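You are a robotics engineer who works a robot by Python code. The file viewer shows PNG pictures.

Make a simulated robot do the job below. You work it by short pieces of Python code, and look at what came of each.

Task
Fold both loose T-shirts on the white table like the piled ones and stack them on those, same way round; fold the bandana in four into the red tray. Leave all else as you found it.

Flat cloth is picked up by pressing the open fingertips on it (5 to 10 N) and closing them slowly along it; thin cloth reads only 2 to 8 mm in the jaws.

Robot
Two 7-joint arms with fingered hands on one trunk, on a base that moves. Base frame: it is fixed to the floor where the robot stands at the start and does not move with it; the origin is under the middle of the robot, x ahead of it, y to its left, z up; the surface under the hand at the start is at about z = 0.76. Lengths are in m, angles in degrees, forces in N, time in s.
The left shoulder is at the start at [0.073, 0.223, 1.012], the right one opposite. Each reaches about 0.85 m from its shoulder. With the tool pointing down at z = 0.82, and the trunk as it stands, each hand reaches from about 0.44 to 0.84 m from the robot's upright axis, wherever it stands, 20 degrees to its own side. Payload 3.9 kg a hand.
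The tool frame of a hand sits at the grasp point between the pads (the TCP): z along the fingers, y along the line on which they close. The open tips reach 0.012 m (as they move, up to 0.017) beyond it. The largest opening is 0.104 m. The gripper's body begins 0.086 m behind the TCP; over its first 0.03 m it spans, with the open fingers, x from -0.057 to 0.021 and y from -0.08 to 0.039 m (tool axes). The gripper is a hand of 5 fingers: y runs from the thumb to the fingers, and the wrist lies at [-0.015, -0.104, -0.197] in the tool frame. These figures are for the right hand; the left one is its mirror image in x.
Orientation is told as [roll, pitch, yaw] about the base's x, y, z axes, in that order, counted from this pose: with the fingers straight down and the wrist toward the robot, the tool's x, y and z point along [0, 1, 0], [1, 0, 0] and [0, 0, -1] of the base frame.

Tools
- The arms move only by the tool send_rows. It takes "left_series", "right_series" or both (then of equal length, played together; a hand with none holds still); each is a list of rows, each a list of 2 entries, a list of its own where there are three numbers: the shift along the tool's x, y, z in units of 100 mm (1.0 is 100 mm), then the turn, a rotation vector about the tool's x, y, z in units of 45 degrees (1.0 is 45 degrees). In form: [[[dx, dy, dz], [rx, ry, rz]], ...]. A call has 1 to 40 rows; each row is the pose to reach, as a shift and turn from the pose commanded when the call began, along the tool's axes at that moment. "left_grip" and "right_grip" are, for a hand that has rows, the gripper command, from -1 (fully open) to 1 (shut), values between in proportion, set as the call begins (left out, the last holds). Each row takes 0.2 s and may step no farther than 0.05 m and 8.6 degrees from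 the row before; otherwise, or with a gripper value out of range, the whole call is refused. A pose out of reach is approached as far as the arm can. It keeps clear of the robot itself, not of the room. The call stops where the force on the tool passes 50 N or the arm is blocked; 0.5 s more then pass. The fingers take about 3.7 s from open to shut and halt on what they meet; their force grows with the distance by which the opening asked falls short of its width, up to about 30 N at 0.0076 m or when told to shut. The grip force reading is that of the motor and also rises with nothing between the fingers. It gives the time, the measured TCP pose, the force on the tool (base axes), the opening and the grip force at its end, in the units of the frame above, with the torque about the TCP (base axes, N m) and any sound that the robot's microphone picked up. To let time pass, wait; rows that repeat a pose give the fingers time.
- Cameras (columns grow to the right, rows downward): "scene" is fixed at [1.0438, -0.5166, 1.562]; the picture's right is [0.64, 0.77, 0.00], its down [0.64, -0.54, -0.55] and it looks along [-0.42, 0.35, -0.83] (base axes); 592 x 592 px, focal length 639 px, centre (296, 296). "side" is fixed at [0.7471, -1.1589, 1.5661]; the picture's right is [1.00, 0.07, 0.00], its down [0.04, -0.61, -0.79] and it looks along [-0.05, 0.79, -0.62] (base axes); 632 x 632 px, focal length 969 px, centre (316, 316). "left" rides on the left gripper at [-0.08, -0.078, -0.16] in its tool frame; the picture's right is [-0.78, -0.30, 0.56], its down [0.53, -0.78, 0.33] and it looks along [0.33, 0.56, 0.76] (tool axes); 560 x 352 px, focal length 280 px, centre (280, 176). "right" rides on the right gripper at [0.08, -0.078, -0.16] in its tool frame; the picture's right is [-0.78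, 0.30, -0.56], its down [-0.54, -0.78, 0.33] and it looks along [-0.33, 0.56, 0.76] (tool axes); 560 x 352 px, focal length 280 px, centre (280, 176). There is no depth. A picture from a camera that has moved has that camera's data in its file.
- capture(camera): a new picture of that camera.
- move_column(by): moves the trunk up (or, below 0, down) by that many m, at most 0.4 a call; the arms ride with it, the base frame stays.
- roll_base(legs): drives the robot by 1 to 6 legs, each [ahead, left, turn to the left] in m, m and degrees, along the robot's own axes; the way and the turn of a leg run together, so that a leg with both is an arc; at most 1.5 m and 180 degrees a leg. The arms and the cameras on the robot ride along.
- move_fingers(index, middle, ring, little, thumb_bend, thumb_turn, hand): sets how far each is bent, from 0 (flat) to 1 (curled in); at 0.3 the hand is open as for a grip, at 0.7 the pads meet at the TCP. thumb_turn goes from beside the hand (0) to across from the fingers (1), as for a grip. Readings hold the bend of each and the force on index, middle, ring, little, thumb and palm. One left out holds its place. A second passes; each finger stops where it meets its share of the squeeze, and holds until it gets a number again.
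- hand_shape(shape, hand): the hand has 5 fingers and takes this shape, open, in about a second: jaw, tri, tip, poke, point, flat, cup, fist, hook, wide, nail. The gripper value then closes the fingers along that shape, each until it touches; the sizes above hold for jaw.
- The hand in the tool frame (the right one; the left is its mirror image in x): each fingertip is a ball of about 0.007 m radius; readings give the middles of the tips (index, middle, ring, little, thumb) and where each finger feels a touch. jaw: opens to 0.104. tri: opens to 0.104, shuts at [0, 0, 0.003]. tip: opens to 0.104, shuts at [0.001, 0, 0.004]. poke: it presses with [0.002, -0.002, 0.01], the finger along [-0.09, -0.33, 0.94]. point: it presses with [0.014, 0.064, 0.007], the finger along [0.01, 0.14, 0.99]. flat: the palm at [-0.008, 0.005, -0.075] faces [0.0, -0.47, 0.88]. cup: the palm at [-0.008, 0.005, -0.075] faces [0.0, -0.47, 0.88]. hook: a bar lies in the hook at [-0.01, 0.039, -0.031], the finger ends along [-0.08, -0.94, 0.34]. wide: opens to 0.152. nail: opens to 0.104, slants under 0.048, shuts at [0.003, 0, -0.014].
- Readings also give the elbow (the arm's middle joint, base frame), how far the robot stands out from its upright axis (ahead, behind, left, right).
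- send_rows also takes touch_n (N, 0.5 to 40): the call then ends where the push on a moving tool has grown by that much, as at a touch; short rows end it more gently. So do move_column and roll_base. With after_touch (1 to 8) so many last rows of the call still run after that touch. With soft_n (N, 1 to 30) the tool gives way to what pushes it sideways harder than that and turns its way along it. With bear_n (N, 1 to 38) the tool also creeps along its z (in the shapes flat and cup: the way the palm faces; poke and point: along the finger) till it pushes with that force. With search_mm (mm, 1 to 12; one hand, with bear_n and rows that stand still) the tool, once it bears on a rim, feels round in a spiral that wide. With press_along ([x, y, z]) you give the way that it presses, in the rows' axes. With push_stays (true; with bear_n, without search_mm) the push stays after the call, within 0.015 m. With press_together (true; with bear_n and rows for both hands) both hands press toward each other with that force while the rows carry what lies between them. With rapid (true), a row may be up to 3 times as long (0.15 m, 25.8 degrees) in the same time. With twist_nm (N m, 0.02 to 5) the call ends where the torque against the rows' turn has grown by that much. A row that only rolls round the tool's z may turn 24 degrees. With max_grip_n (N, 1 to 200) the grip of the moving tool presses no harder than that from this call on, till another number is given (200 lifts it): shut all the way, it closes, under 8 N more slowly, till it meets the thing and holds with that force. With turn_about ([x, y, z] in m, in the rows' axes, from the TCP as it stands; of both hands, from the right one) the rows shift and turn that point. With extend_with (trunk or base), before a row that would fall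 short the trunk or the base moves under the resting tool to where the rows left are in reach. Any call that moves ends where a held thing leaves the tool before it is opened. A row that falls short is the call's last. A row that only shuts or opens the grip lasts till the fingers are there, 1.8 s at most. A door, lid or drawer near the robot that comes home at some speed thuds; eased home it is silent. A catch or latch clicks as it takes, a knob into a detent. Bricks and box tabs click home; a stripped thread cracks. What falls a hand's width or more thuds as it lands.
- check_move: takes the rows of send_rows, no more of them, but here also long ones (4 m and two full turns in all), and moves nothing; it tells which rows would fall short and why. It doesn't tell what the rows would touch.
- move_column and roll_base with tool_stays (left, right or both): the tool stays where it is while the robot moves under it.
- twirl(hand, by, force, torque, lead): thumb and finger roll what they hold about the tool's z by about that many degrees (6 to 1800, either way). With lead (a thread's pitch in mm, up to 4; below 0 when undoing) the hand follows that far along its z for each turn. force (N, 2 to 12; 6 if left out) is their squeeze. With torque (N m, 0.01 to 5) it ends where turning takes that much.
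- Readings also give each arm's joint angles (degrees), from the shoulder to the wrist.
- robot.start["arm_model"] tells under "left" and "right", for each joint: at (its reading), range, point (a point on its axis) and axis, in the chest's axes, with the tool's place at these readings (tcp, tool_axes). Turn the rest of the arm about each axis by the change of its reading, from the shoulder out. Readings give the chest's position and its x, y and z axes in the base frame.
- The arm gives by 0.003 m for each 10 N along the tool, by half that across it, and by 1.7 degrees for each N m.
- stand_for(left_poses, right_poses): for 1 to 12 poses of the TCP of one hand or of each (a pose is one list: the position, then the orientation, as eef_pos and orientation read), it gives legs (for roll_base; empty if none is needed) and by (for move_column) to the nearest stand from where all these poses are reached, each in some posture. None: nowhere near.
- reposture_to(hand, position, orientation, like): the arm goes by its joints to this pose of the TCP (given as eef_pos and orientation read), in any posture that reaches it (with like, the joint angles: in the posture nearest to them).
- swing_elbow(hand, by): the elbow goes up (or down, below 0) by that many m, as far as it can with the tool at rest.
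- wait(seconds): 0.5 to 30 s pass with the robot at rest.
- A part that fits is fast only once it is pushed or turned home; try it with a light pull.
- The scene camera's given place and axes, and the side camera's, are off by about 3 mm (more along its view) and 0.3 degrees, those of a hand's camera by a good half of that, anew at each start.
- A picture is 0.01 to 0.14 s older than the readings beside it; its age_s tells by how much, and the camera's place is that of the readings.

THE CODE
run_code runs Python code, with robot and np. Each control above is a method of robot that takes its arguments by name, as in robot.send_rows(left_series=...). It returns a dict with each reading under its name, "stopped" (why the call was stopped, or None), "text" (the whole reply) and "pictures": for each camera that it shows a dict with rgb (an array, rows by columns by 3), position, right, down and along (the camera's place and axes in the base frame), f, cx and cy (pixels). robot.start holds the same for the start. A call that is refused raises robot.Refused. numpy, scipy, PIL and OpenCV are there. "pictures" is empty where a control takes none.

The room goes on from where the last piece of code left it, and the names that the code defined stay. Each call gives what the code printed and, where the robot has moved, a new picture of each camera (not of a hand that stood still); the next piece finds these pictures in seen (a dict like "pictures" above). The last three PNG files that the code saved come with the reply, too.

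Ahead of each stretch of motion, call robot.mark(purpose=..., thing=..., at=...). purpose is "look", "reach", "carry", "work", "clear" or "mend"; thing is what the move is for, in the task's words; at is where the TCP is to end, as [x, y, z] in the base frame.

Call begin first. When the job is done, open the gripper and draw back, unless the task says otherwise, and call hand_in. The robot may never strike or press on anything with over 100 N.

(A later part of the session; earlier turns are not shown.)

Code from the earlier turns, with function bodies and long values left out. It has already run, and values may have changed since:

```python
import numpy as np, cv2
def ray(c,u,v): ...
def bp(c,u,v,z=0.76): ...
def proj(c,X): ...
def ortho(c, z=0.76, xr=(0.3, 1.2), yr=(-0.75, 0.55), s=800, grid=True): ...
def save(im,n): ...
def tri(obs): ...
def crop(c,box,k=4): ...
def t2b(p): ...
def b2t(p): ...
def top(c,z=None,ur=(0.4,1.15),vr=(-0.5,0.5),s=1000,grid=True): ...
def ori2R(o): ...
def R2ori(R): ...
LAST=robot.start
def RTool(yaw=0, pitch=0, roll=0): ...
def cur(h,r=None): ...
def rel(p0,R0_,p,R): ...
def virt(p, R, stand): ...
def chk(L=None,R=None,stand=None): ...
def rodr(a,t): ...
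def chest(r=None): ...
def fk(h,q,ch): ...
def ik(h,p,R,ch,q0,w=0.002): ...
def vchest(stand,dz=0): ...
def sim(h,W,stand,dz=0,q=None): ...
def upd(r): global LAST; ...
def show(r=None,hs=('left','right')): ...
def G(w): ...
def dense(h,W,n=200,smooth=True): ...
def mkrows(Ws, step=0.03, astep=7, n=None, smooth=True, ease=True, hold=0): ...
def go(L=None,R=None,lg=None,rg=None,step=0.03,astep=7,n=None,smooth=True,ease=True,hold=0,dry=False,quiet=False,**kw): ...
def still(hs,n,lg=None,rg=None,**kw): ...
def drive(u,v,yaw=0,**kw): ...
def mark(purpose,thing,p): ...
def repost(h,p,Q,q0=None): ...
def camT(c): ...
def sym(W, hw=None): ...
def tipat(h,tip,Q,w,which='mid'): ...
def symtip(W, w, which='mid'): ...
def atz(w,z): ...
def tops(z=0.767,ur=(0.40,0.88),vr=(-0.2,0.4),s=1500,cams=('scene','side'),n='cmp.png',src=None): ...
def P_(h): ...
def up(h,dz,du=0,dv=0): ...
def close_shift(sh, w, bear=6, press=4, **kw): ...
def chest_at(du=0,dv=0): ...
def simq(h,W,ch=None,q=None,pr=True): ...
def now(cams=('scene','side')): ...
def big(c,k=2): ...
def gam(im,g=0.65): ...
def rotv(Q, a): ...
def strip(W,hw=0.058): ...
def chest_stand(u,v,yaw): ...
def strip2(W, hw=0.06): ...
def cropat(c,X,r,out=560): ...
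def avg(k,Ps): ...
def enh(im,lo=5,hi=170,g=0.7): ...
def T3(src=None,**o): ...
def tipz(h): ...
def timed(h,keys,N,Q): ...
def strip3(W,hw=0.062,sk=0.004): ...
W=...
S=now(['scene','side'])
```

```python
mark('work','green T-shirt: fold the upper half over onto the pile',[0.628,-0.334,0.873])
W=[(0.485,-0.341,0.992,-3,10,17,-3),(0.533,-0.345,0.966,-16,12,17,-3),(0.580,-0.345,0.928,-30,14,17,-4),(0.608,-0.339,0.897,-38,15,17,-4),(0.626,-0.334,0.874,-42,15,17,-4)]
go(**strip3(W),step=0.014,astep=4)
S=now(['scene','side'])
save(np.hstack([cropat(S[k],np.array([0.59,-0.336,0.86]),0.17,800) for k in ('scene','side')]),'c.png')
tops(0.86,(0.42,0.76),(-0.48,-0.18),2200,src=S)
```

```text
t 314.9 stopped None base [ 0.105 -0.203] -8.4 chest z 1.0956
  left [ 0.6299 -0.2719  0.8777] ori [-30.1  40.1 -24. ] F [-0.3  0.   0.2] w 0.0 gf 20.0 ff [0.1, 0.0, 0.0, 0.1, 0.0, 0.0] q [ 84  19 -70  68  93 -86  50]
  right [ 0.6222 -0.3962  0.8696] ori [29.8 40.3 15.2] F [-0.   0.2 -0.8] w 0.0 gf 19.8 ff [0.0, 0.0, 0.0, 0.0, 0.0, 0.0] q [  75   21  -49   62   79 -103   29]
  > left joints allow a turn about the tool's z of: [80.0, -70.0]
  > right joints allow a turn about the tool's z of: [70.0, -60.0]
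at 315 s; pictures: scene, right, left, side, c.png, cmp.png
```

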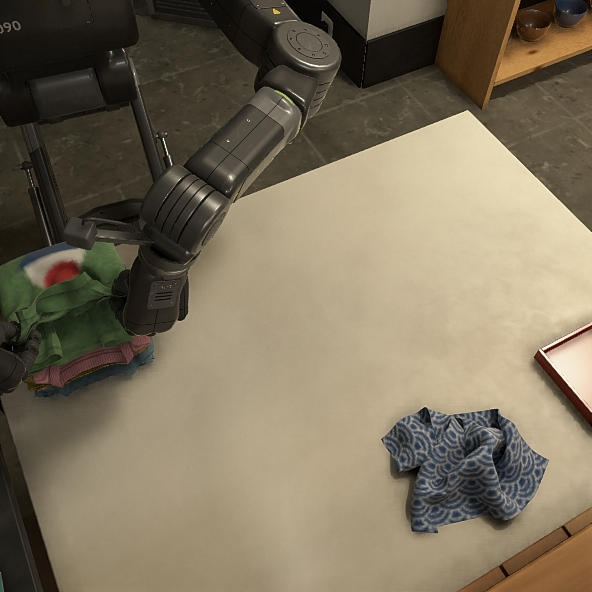

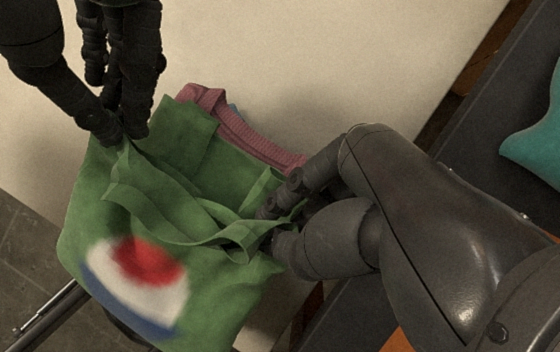

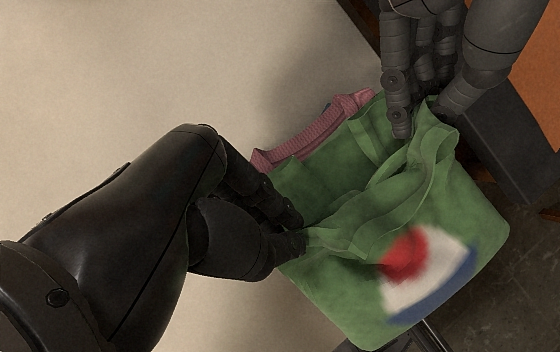

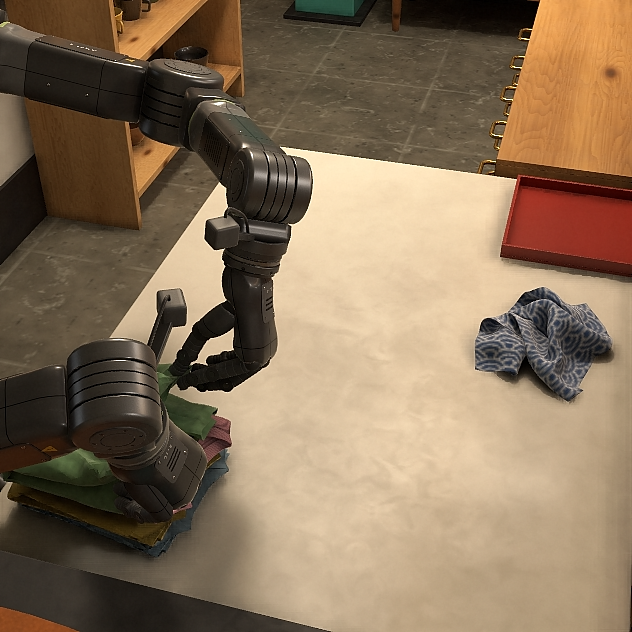

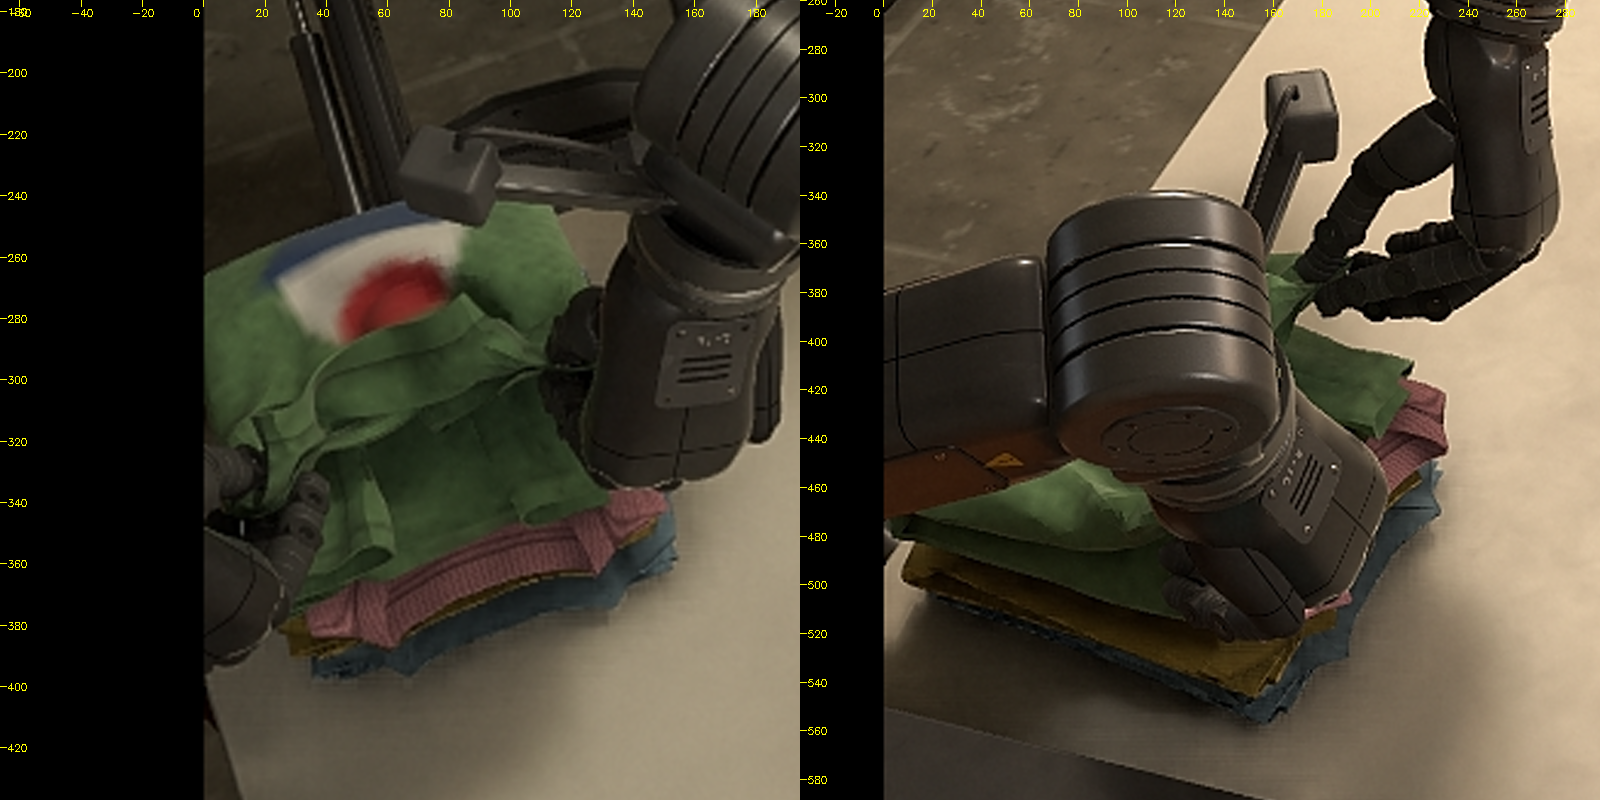

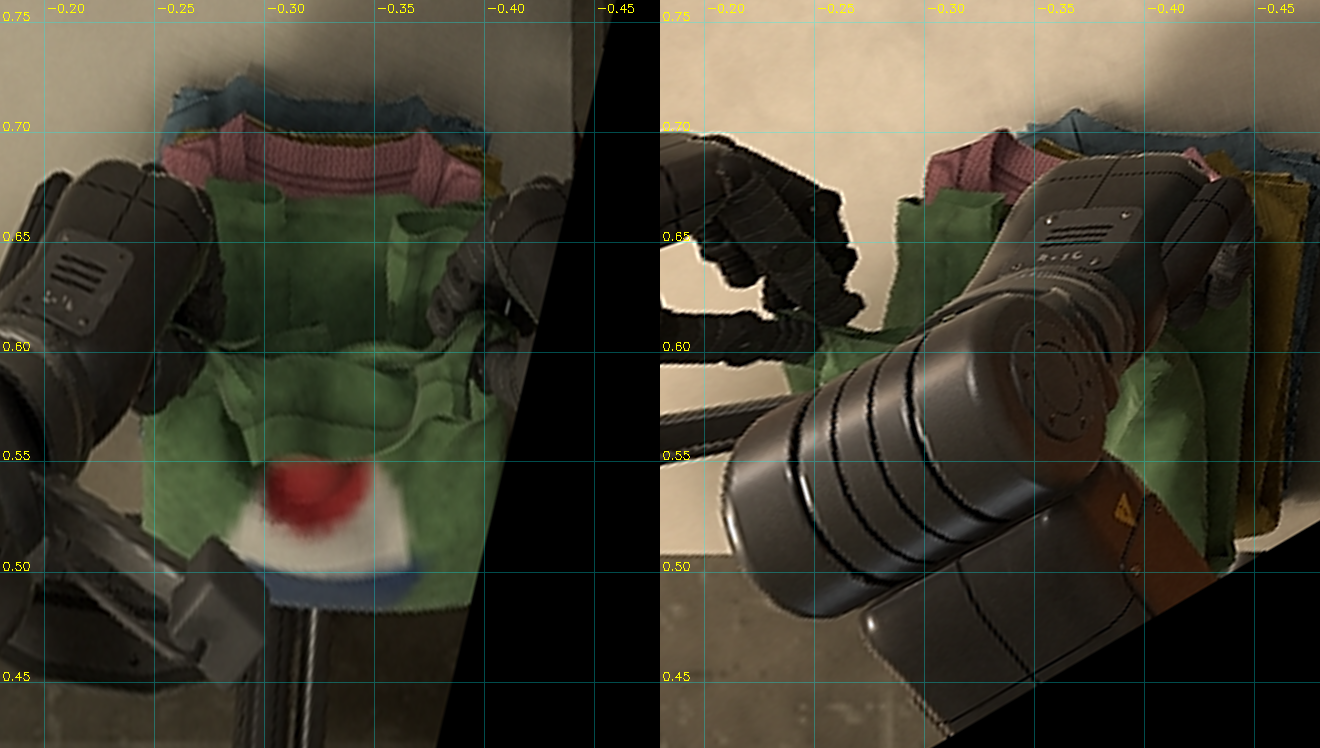

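```python
S=now(['scene','side','left','right'])
X=np.array([0.59,-0.335,0.87])
save(np.hstack([gam(cropat(S[k],X,0.11,800)) if False else cropat(S[k],X,0.11,800) for k in ('left','right')]),'b.png')
save(cropat(S['scene'],X,0.10,900),'c.png')
```

```text
at 315 s; pictures: b.png, c.png
```

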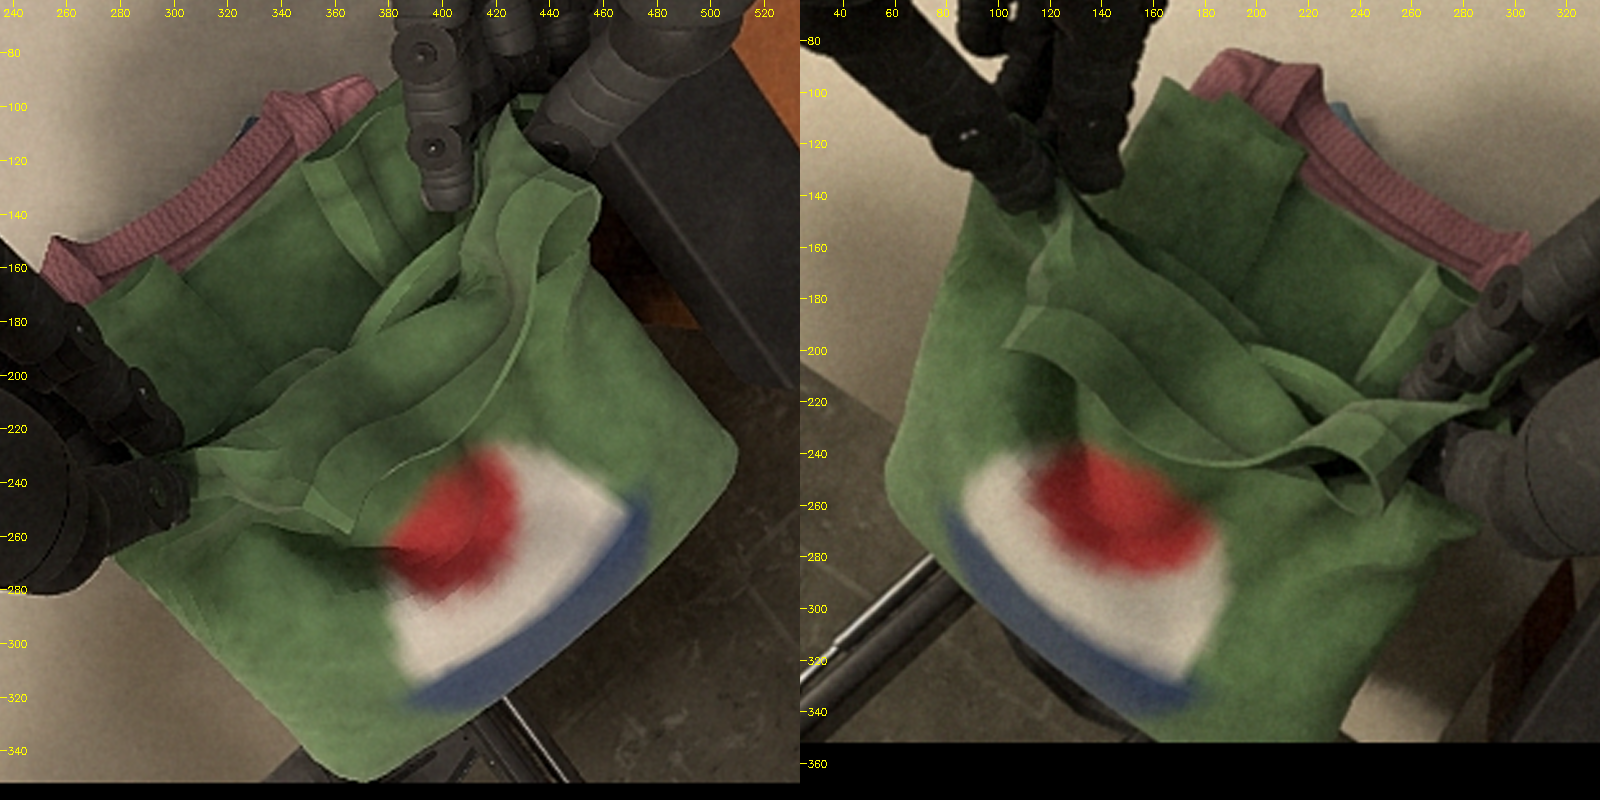

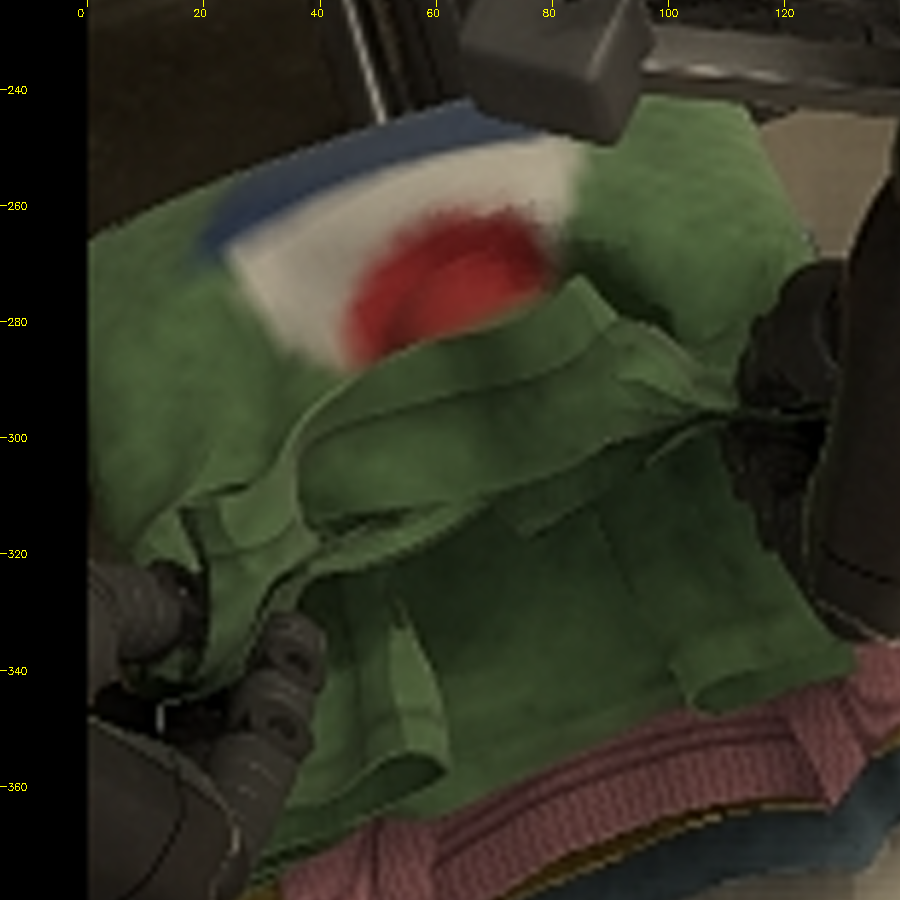

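```python
T3(S,left=(366,258),right=(103,199),scene=(85,272))
T3(S,left=(457,131),right=(249,263),scene=(16,312))
T3(S,left=(413,214),right=(175,243),scene=(55,284))
T3(S,left=(372,184),right=(213,215),scene=(60,311))
T3(S,left=(413,252),right=(150,262),scene=(62,275))
T3(S,left=(425,100),right=(290,219),scene=(16,343))
T3(S,left=(370,350),right=(58,255))
T3(S,left=(383,318),right=(88,255),scene=(86,250))
T3(S,left=(470,250),right=(172,329),scene=(24,268))
for h in ('left','right'):
    print([l for l in LAST['text'].split('\n') if 'fingertips' in l and h in l])
```

```text
[ 0.588 -0.297  0.902] [[-0.2, 4.3], [-3.8, 0.6], [-1.3, 3.2]]
[ 0.612 -0.389  0.911] [[5.3, 3.5], [-5.6, -6.1], [-2.6, 3.1]]
[ 0.581 -0.341  0.889] [[-0.2, 4.9], [-10.4, -0.0], [-4.0, 6.4]]
[ 0.6   -0.346  0.857] [[6.9, 2.9], [-7.8, -2.8], [-0.8, 5.9]]
[ 0.546 -0.329  0.865] [[-3.4, 3.3], [-4.0, -0.0], [-3.8, 2.7]]
[ 0.637 -0.399  0.887] [[1.6, -1.8], [-2.5, 1.7], [0.9, 1.0]]
[ 0.494 -0.255  0.848] [[-0.0, -0.0], [-0.0, 0.0]]
[ 0.514 -0.282  0.857] [[0.8, 0.3], [-2.4, 2.0], [0.8, 1.6]]
[ 0.509 -0.37   0.862] [[0.6, 3.2], [-3.2, -1.0], [-2.2, 2.8]]
['left_fingertips: [[-0.0046, 0.003, 0.0042], [0.0117, 0.003, 0.0061], [0.0279, -0.0007, 0.0008], [0.0434, 0.0018, -0.0122], [-0.0003, -0.0118, 0.0038]]']
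['right_fingertips: [[0.0092, 0.0049, 0.0047], [-0.0128, 0.002, 0.0057], [-0.0273, -0.001, -0.0001], [-0.0426, 0.002, -0.0119], [0.0004, -0.0084, 0.0035]]']
at 315 s; pictures: none, as the robot has not moved
```

```python
for p in (-50,-56,-62):
    for ro in (17,28):
        print(p,ro)
        _=go(**strip3([(0.634,-0.334,0.868,p,15,ro,-4)],hw=0.068),step=0.01,astep=4,dry=True)
print([ (j['range']) for j in robot.start['arm_model']['right']['joints']] if 'joints' in robot.start['arm_model']['right'] else robot.start['arm_model']['right'])
```

```text
-50 17
rows 4 ['every row is in reach']
-50 28
rows 6 ['every row is in reach']
-56 17
rows 6 ['every row is in reach']
-56 28
rows 7 ['every row is in reach']
-62 17
rows 7 ['every row is in reach']
-62 28
rows 8 ['every row is in reach']
{'at': [14.8, 120.96, 25.95, 127.61, 103.24, -65.09, 50.64], 'range': [[-66.0, 170.0], [-23.0, 147.0], [-147.0, 147.0], [2.0, 144.0], [-164.0, 164.0], [-115.0, 115.0], [-172.0, 172.0]], 'point': [[0.0384, -0.1529, 0.0005], [0.0384, -0.2224, 0.0005], [0.0254, -0.3066, 0.0494], [0.0105, -0.4987, 0.1754], [0.0848, -0.4416, 0.2067], [0.2273, -0.2973, 0.2409], [0.2693, -0.2974, 0.2054]], 'axis': [[-0.0001, -1.0, 0.0007], [-0.9664, 0.0, -0.2569], [-0.1323, -0.8572, 0.4977], [-0.621, 0.463, 0.6324], [0.6928, 0.7017, 0.1665], [0.4991, -0.6332, 0.5916], [0.764, -0.0008, -0.6453]], 'slides': [False, False, False, False, False, False, False], 'tcp': [0.3729, -0.2825, 0.0717], 'tool_axes': [[-0.0002, 1.0, -0.0014], [0.9751, 0.0005, 0.2218], [0.2218, -0.0014, -0.9751]]}
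at 315 s; pictures: scene, side
```

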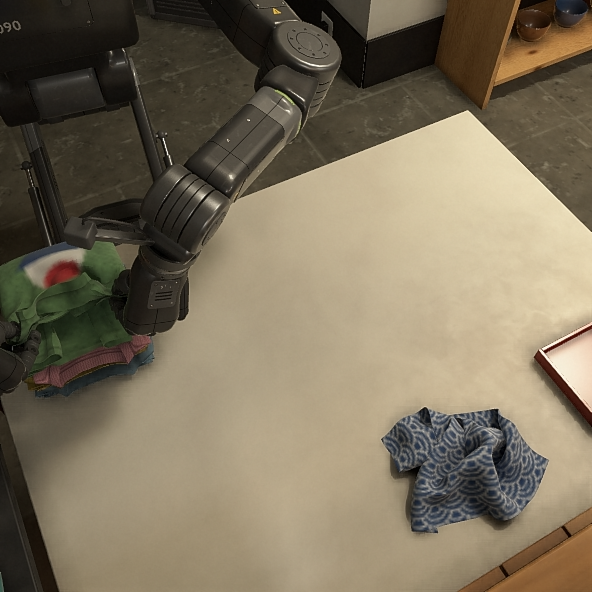

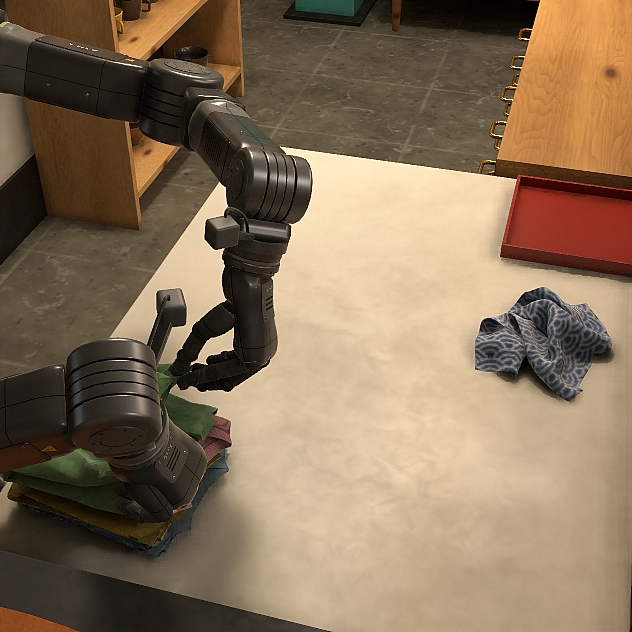

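```python
mark('work','green T-shirt: lay the collar end forward',[0.634,-0.334,0.872])
go(**strip3([(0.634,-0.334,0.872,-62,12,17,-4)],hw=0.069,sk=0.002),step=0.01,astep=4)
S=now(['scene','side','left','right'])
X=np.array([0.60,-0.335,0.87])
save(np.hstack([cropat(S[k],X,0.11,800) for k in ('left','right')]),'b.png')
save(np.hstack([cropat(S[k],X,0.13,800) for k in ('scene','side')]),'c.png')
```

```text
t 318.5 stopped None base [ 0.105 -0.203] -8.4 chest z 1.0943
  left [ 0.64   -0.2657  0.8744] ori [-38.1  59.8 -28.2] F [ 0.   0.  -0.1] w 0.0 gf 20.3 ff [0.0, 0.1, 0.0, 0.0, 0.1, 0.0] q [  87    6  -71   35  101 -102   40]
  right [ 0.6297 -0.4028  0.8701] ori [38.4 59.4 20.8] F [-0.6  0.5 -1.3] w 0.0 gf 19.8 ff [0.0, 0.0, 0.0, 0.1, 0.0, 0.0] q [  91   -1  -54    3   75 -111    7]
  > left joints allow a turn about the tool's z of: [60.0, -20.0]
  > right joints allow a turn about the tool's z of: [10.0, -10.0]
at 319 s; pictures: scene, right, left, side, b.png, c.png
```

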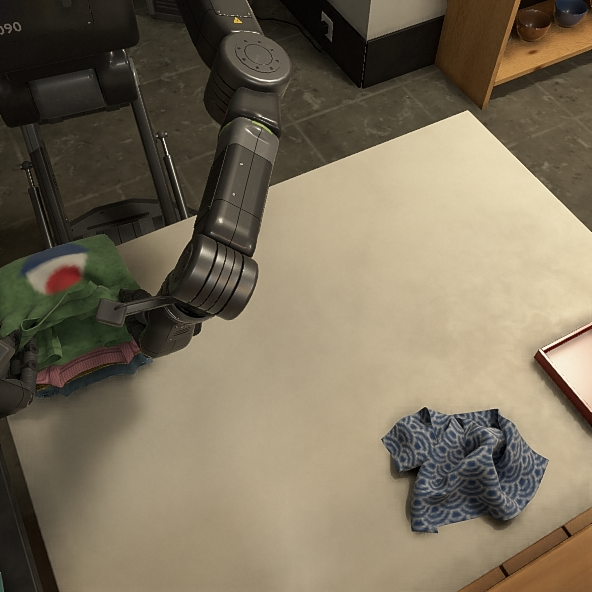

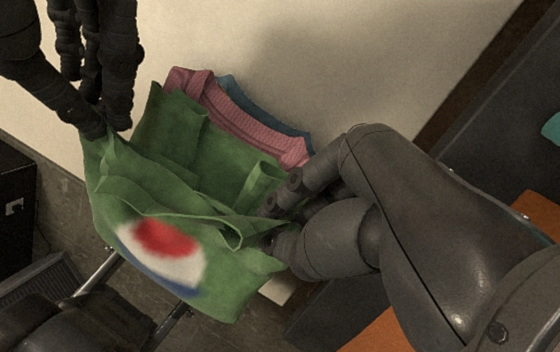

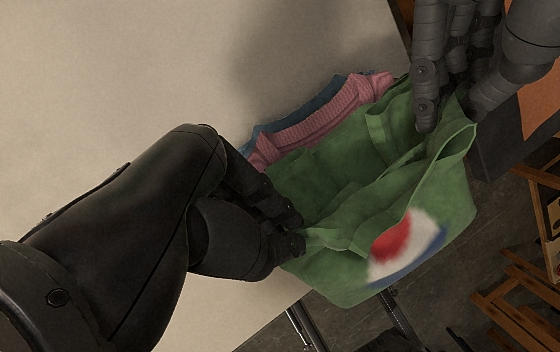

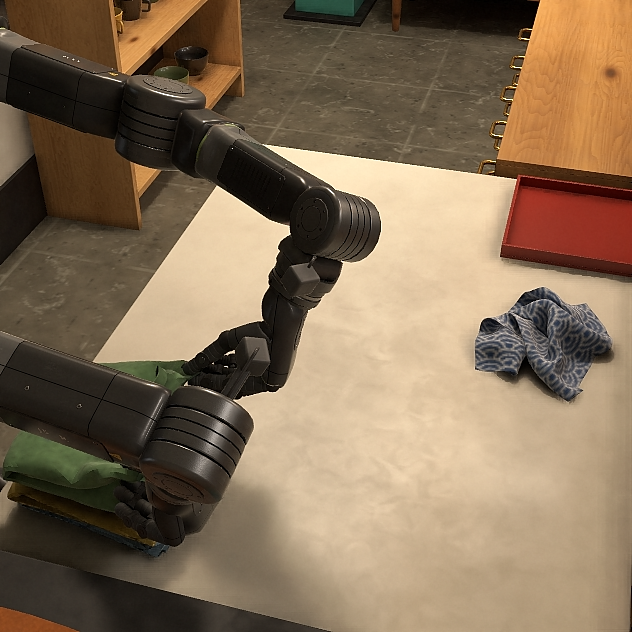

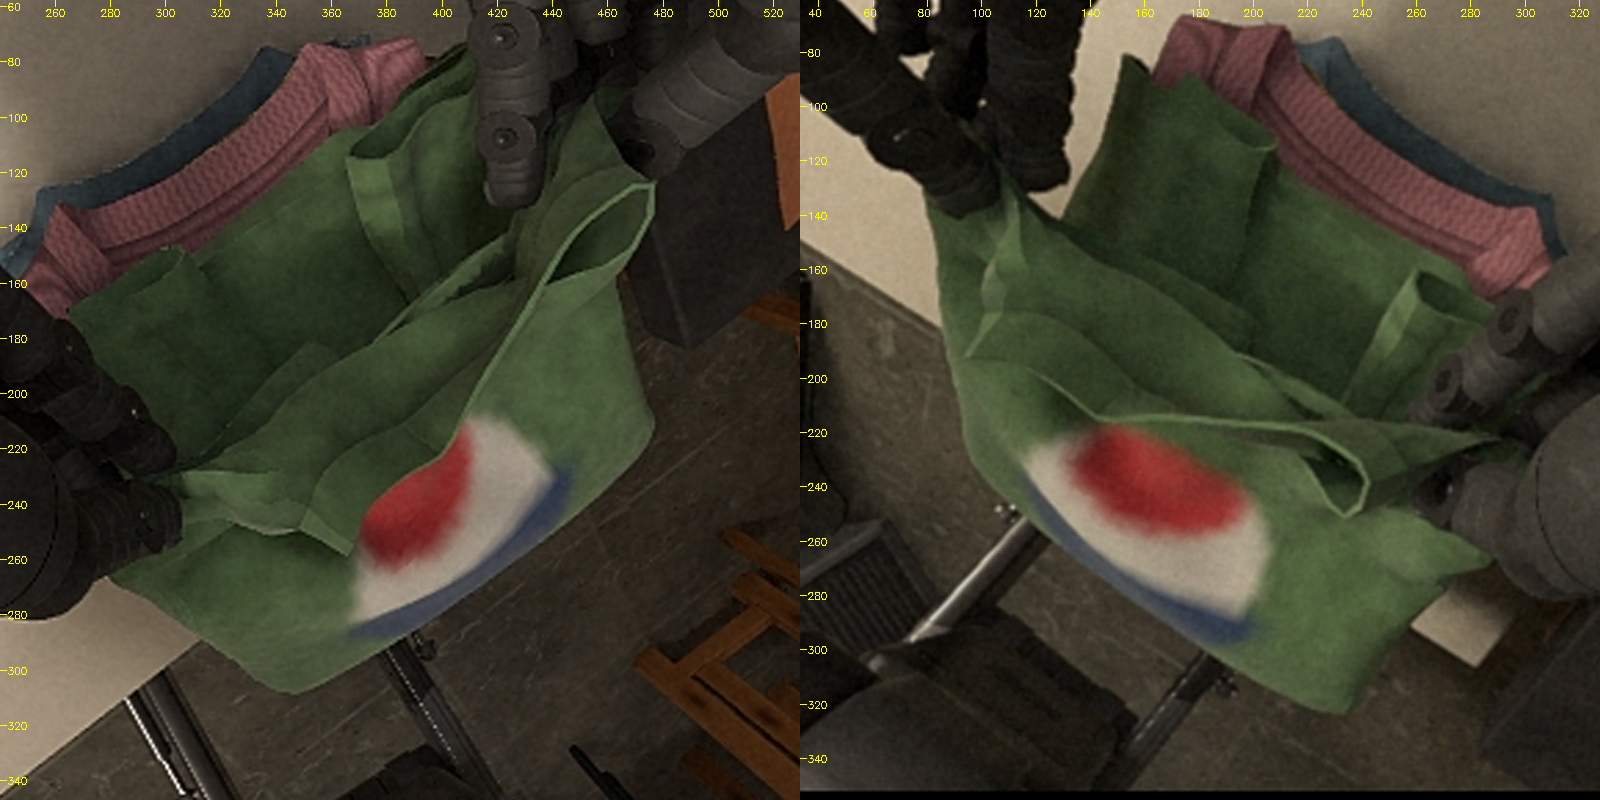

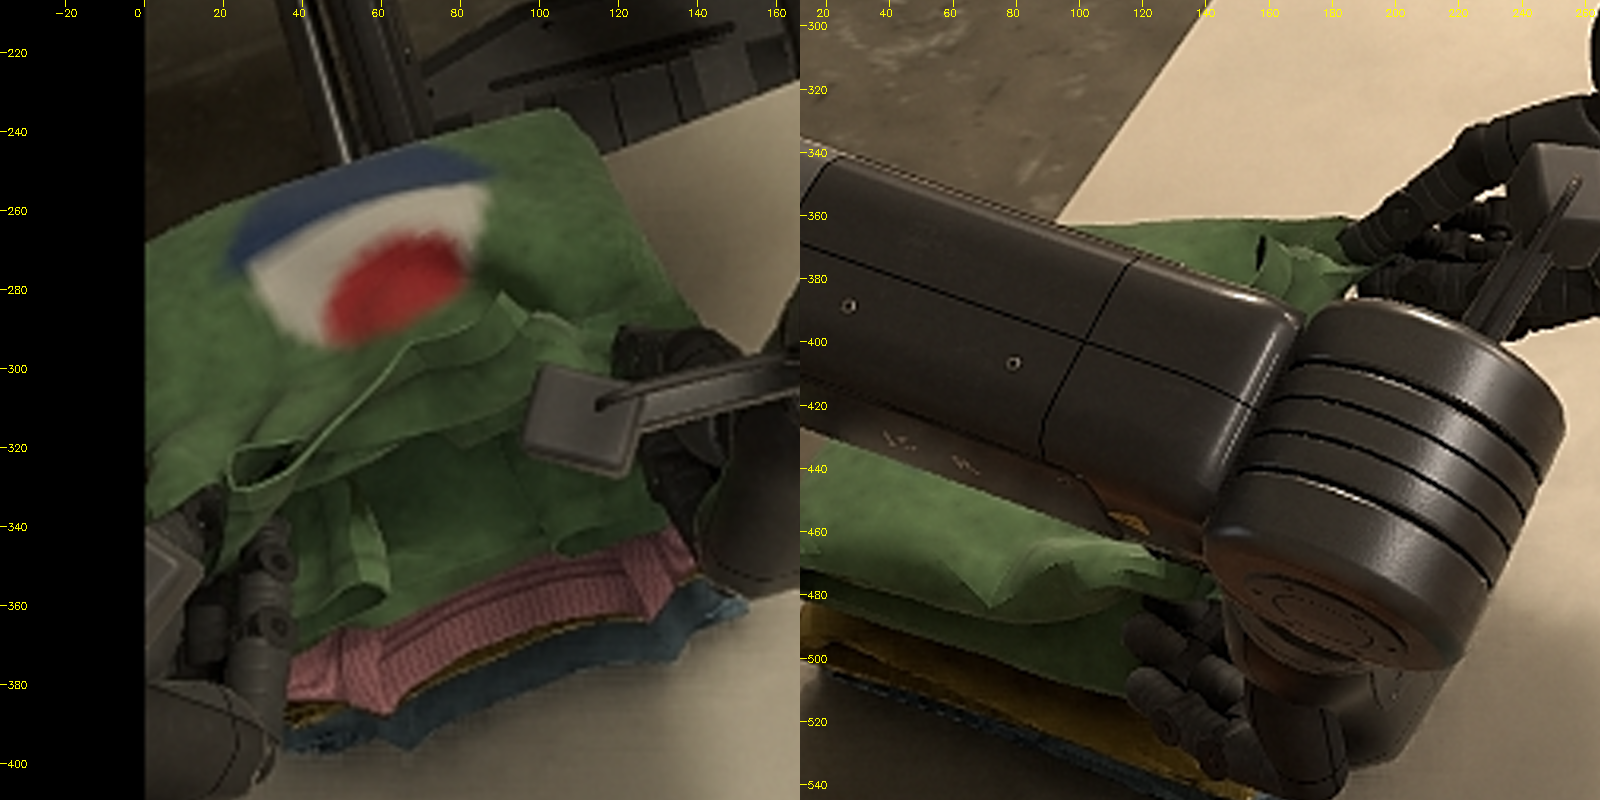

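```python
mark('clear','green T-shirt',[0.69,-0.334,0.94])
go(**strip3([(0.639,-0.334,0.872,-56,12,17,-4)],hw=0.069,sk=0.002),lg=G(0.024),rg=G(0.024),n=3,hold=2,quiet=True)
go(**strip3([(0.664,-0.334,0.872,-47,12,17,-4),(0.692,-0.334,0.880,-34,11,17,-4),(0.695,-0.334,0.94,-18,10,17,-4)],hw=0.070,sk=0.0),step=0.014,astep=5)
S=now(['scene','side','left','right'])
X=np.array([0.59,-0.335,0.86])
save(np.hstack([cropat(S[k],X,0.13,800) for k in ('left','right')]),'b.png')
save(np.hstack([cropat(S[k],X,0.14,800) for k in ('scene','side')]),'c.png')
```

```text
t 323.3 stopped None base [ 0.105 -0.203] -8.4 chest z 1.0958
  left [ 0.7    -0.2642  0.9404] ori [-20.2  17.6 -14.5] F [ 0.   0.  -0.2] w 0.0244 gf 0.0 ff [0.0, 0.0, 0.0, 0.1, 0.0, 0.1] q [ 93  23 -74  75  80 -77  54]
  right [ 0.6896 -0.4033  0.9401] ori [20.3 17.4  6.3] F [ 0.4  0.3 -0.8] w 0.0245 gf 0.0 ff [0.1, 0.1, 0.0, 0.0, 0.1, 0.0] q [ 82  25 -51  70  72 -89  31]
  > left joints allow a turn about the tool's z of: [90.0, -80.0]
  > right joints allow a turn about the tool's z of: [90.0, -70.0]
at 323 s; pictures: scene, right, left, side, b.png, c.png
```

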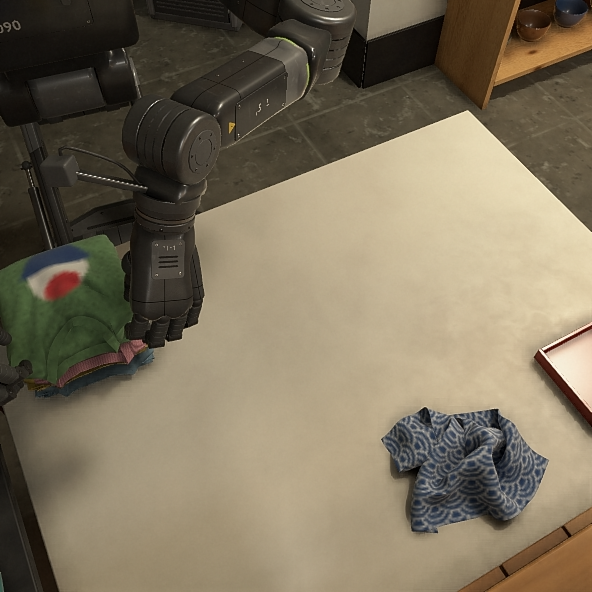

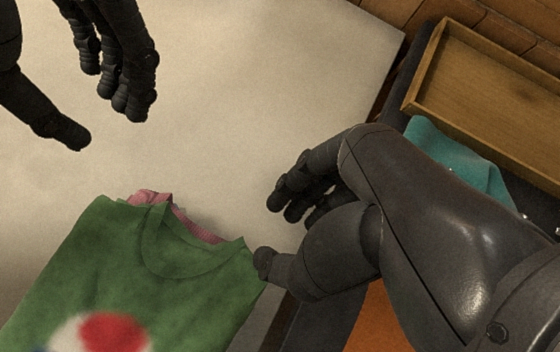

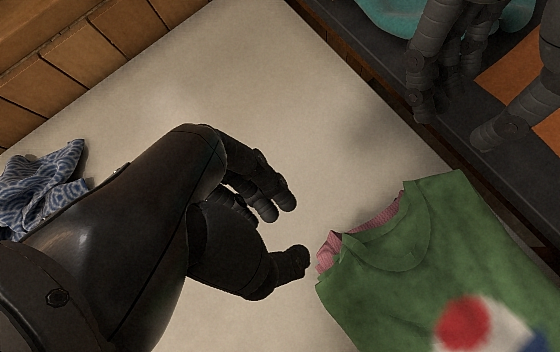

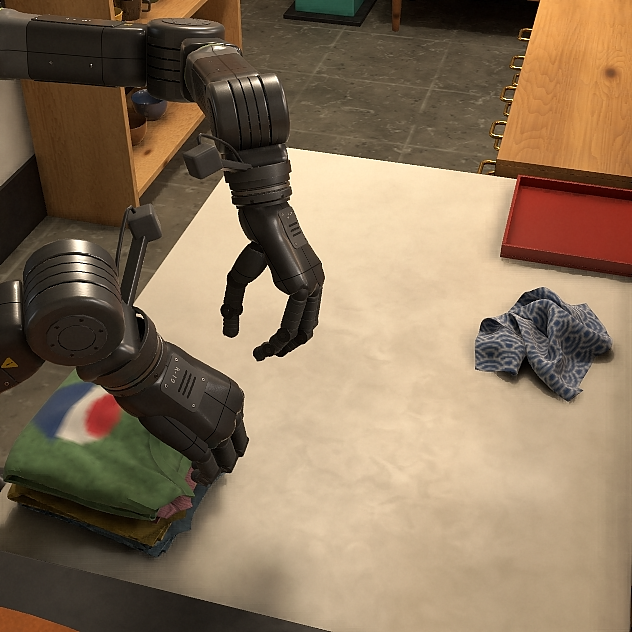

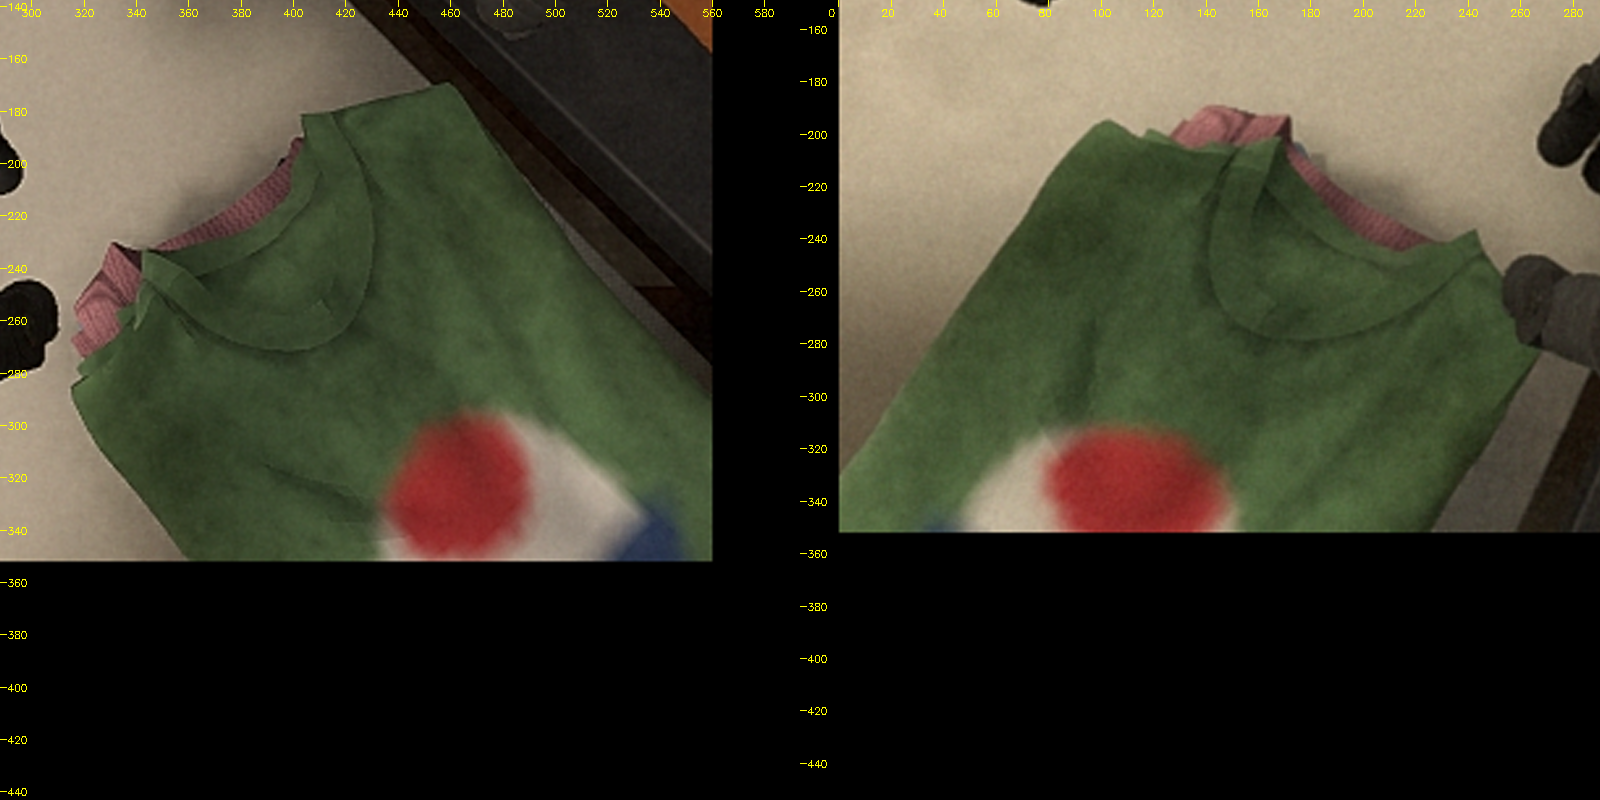

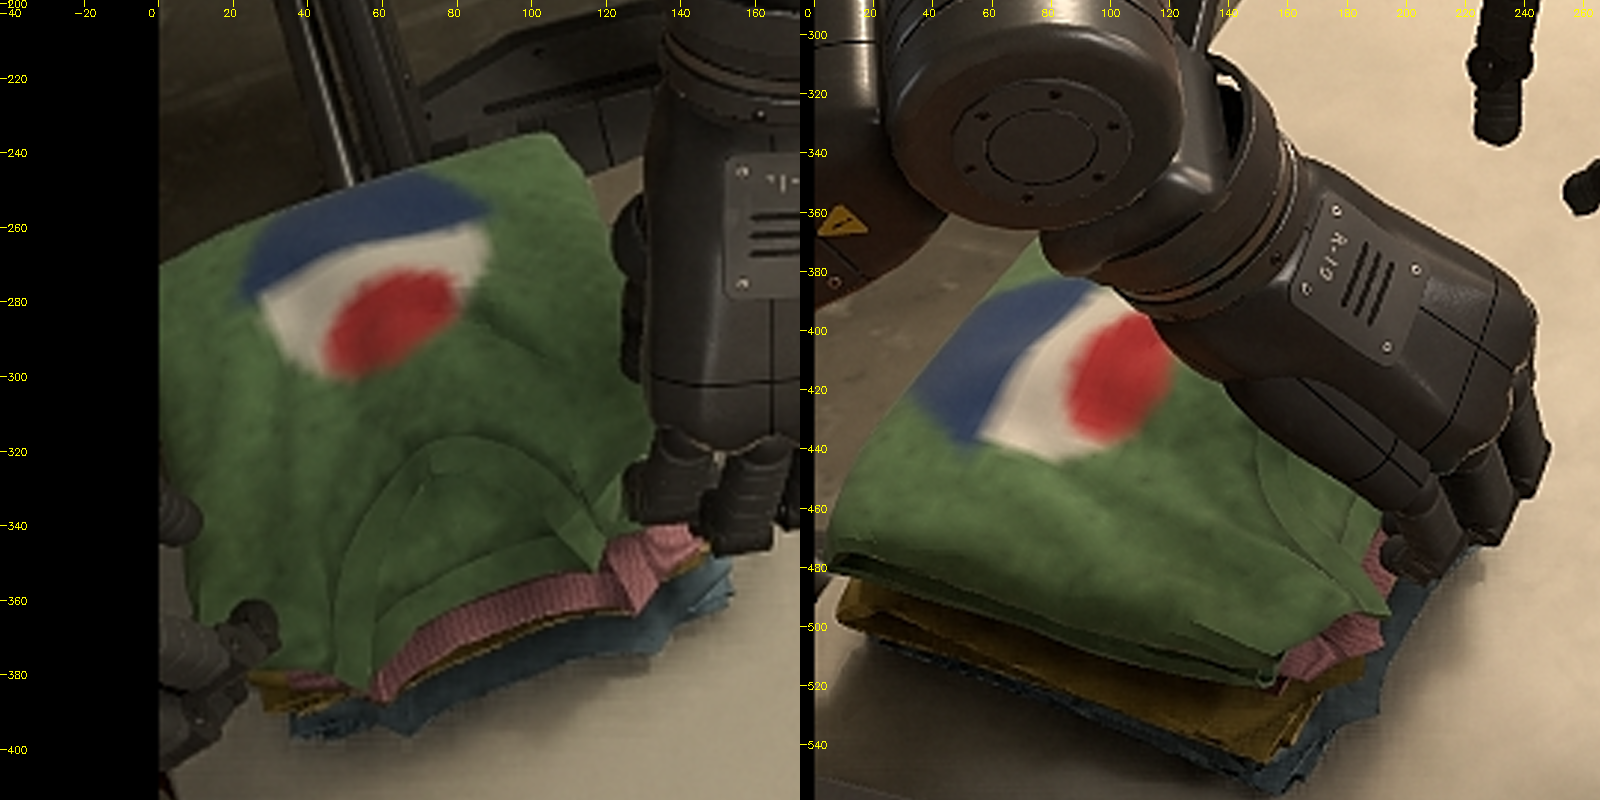

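```python
def avg(cam,n=8):
    cs=[robot.capture(camera=cam)['pictures'][cam] for _ in range(n)]
    c=dict(cs[0]);c['rgb']=np.clip(np.mean([x['rgb'].astype(float) for x in cs],0),0,255).astype(np.uint8);return c
A={k:avg(k,6) for k in ('scene','side','left')}
X=np.array([0.98,0.035,0.775])
save(cropat(A['scene'],X,0.15,1200),'a.png')
save(cropat(A['side'],X,0.13,1200),'b.png')
tops(0.766,(0.85,1.13),(-0.12,0.20),2600,src=A)
```

```text
at 323 s; pictures: a.png, b.png, cmp.png
```

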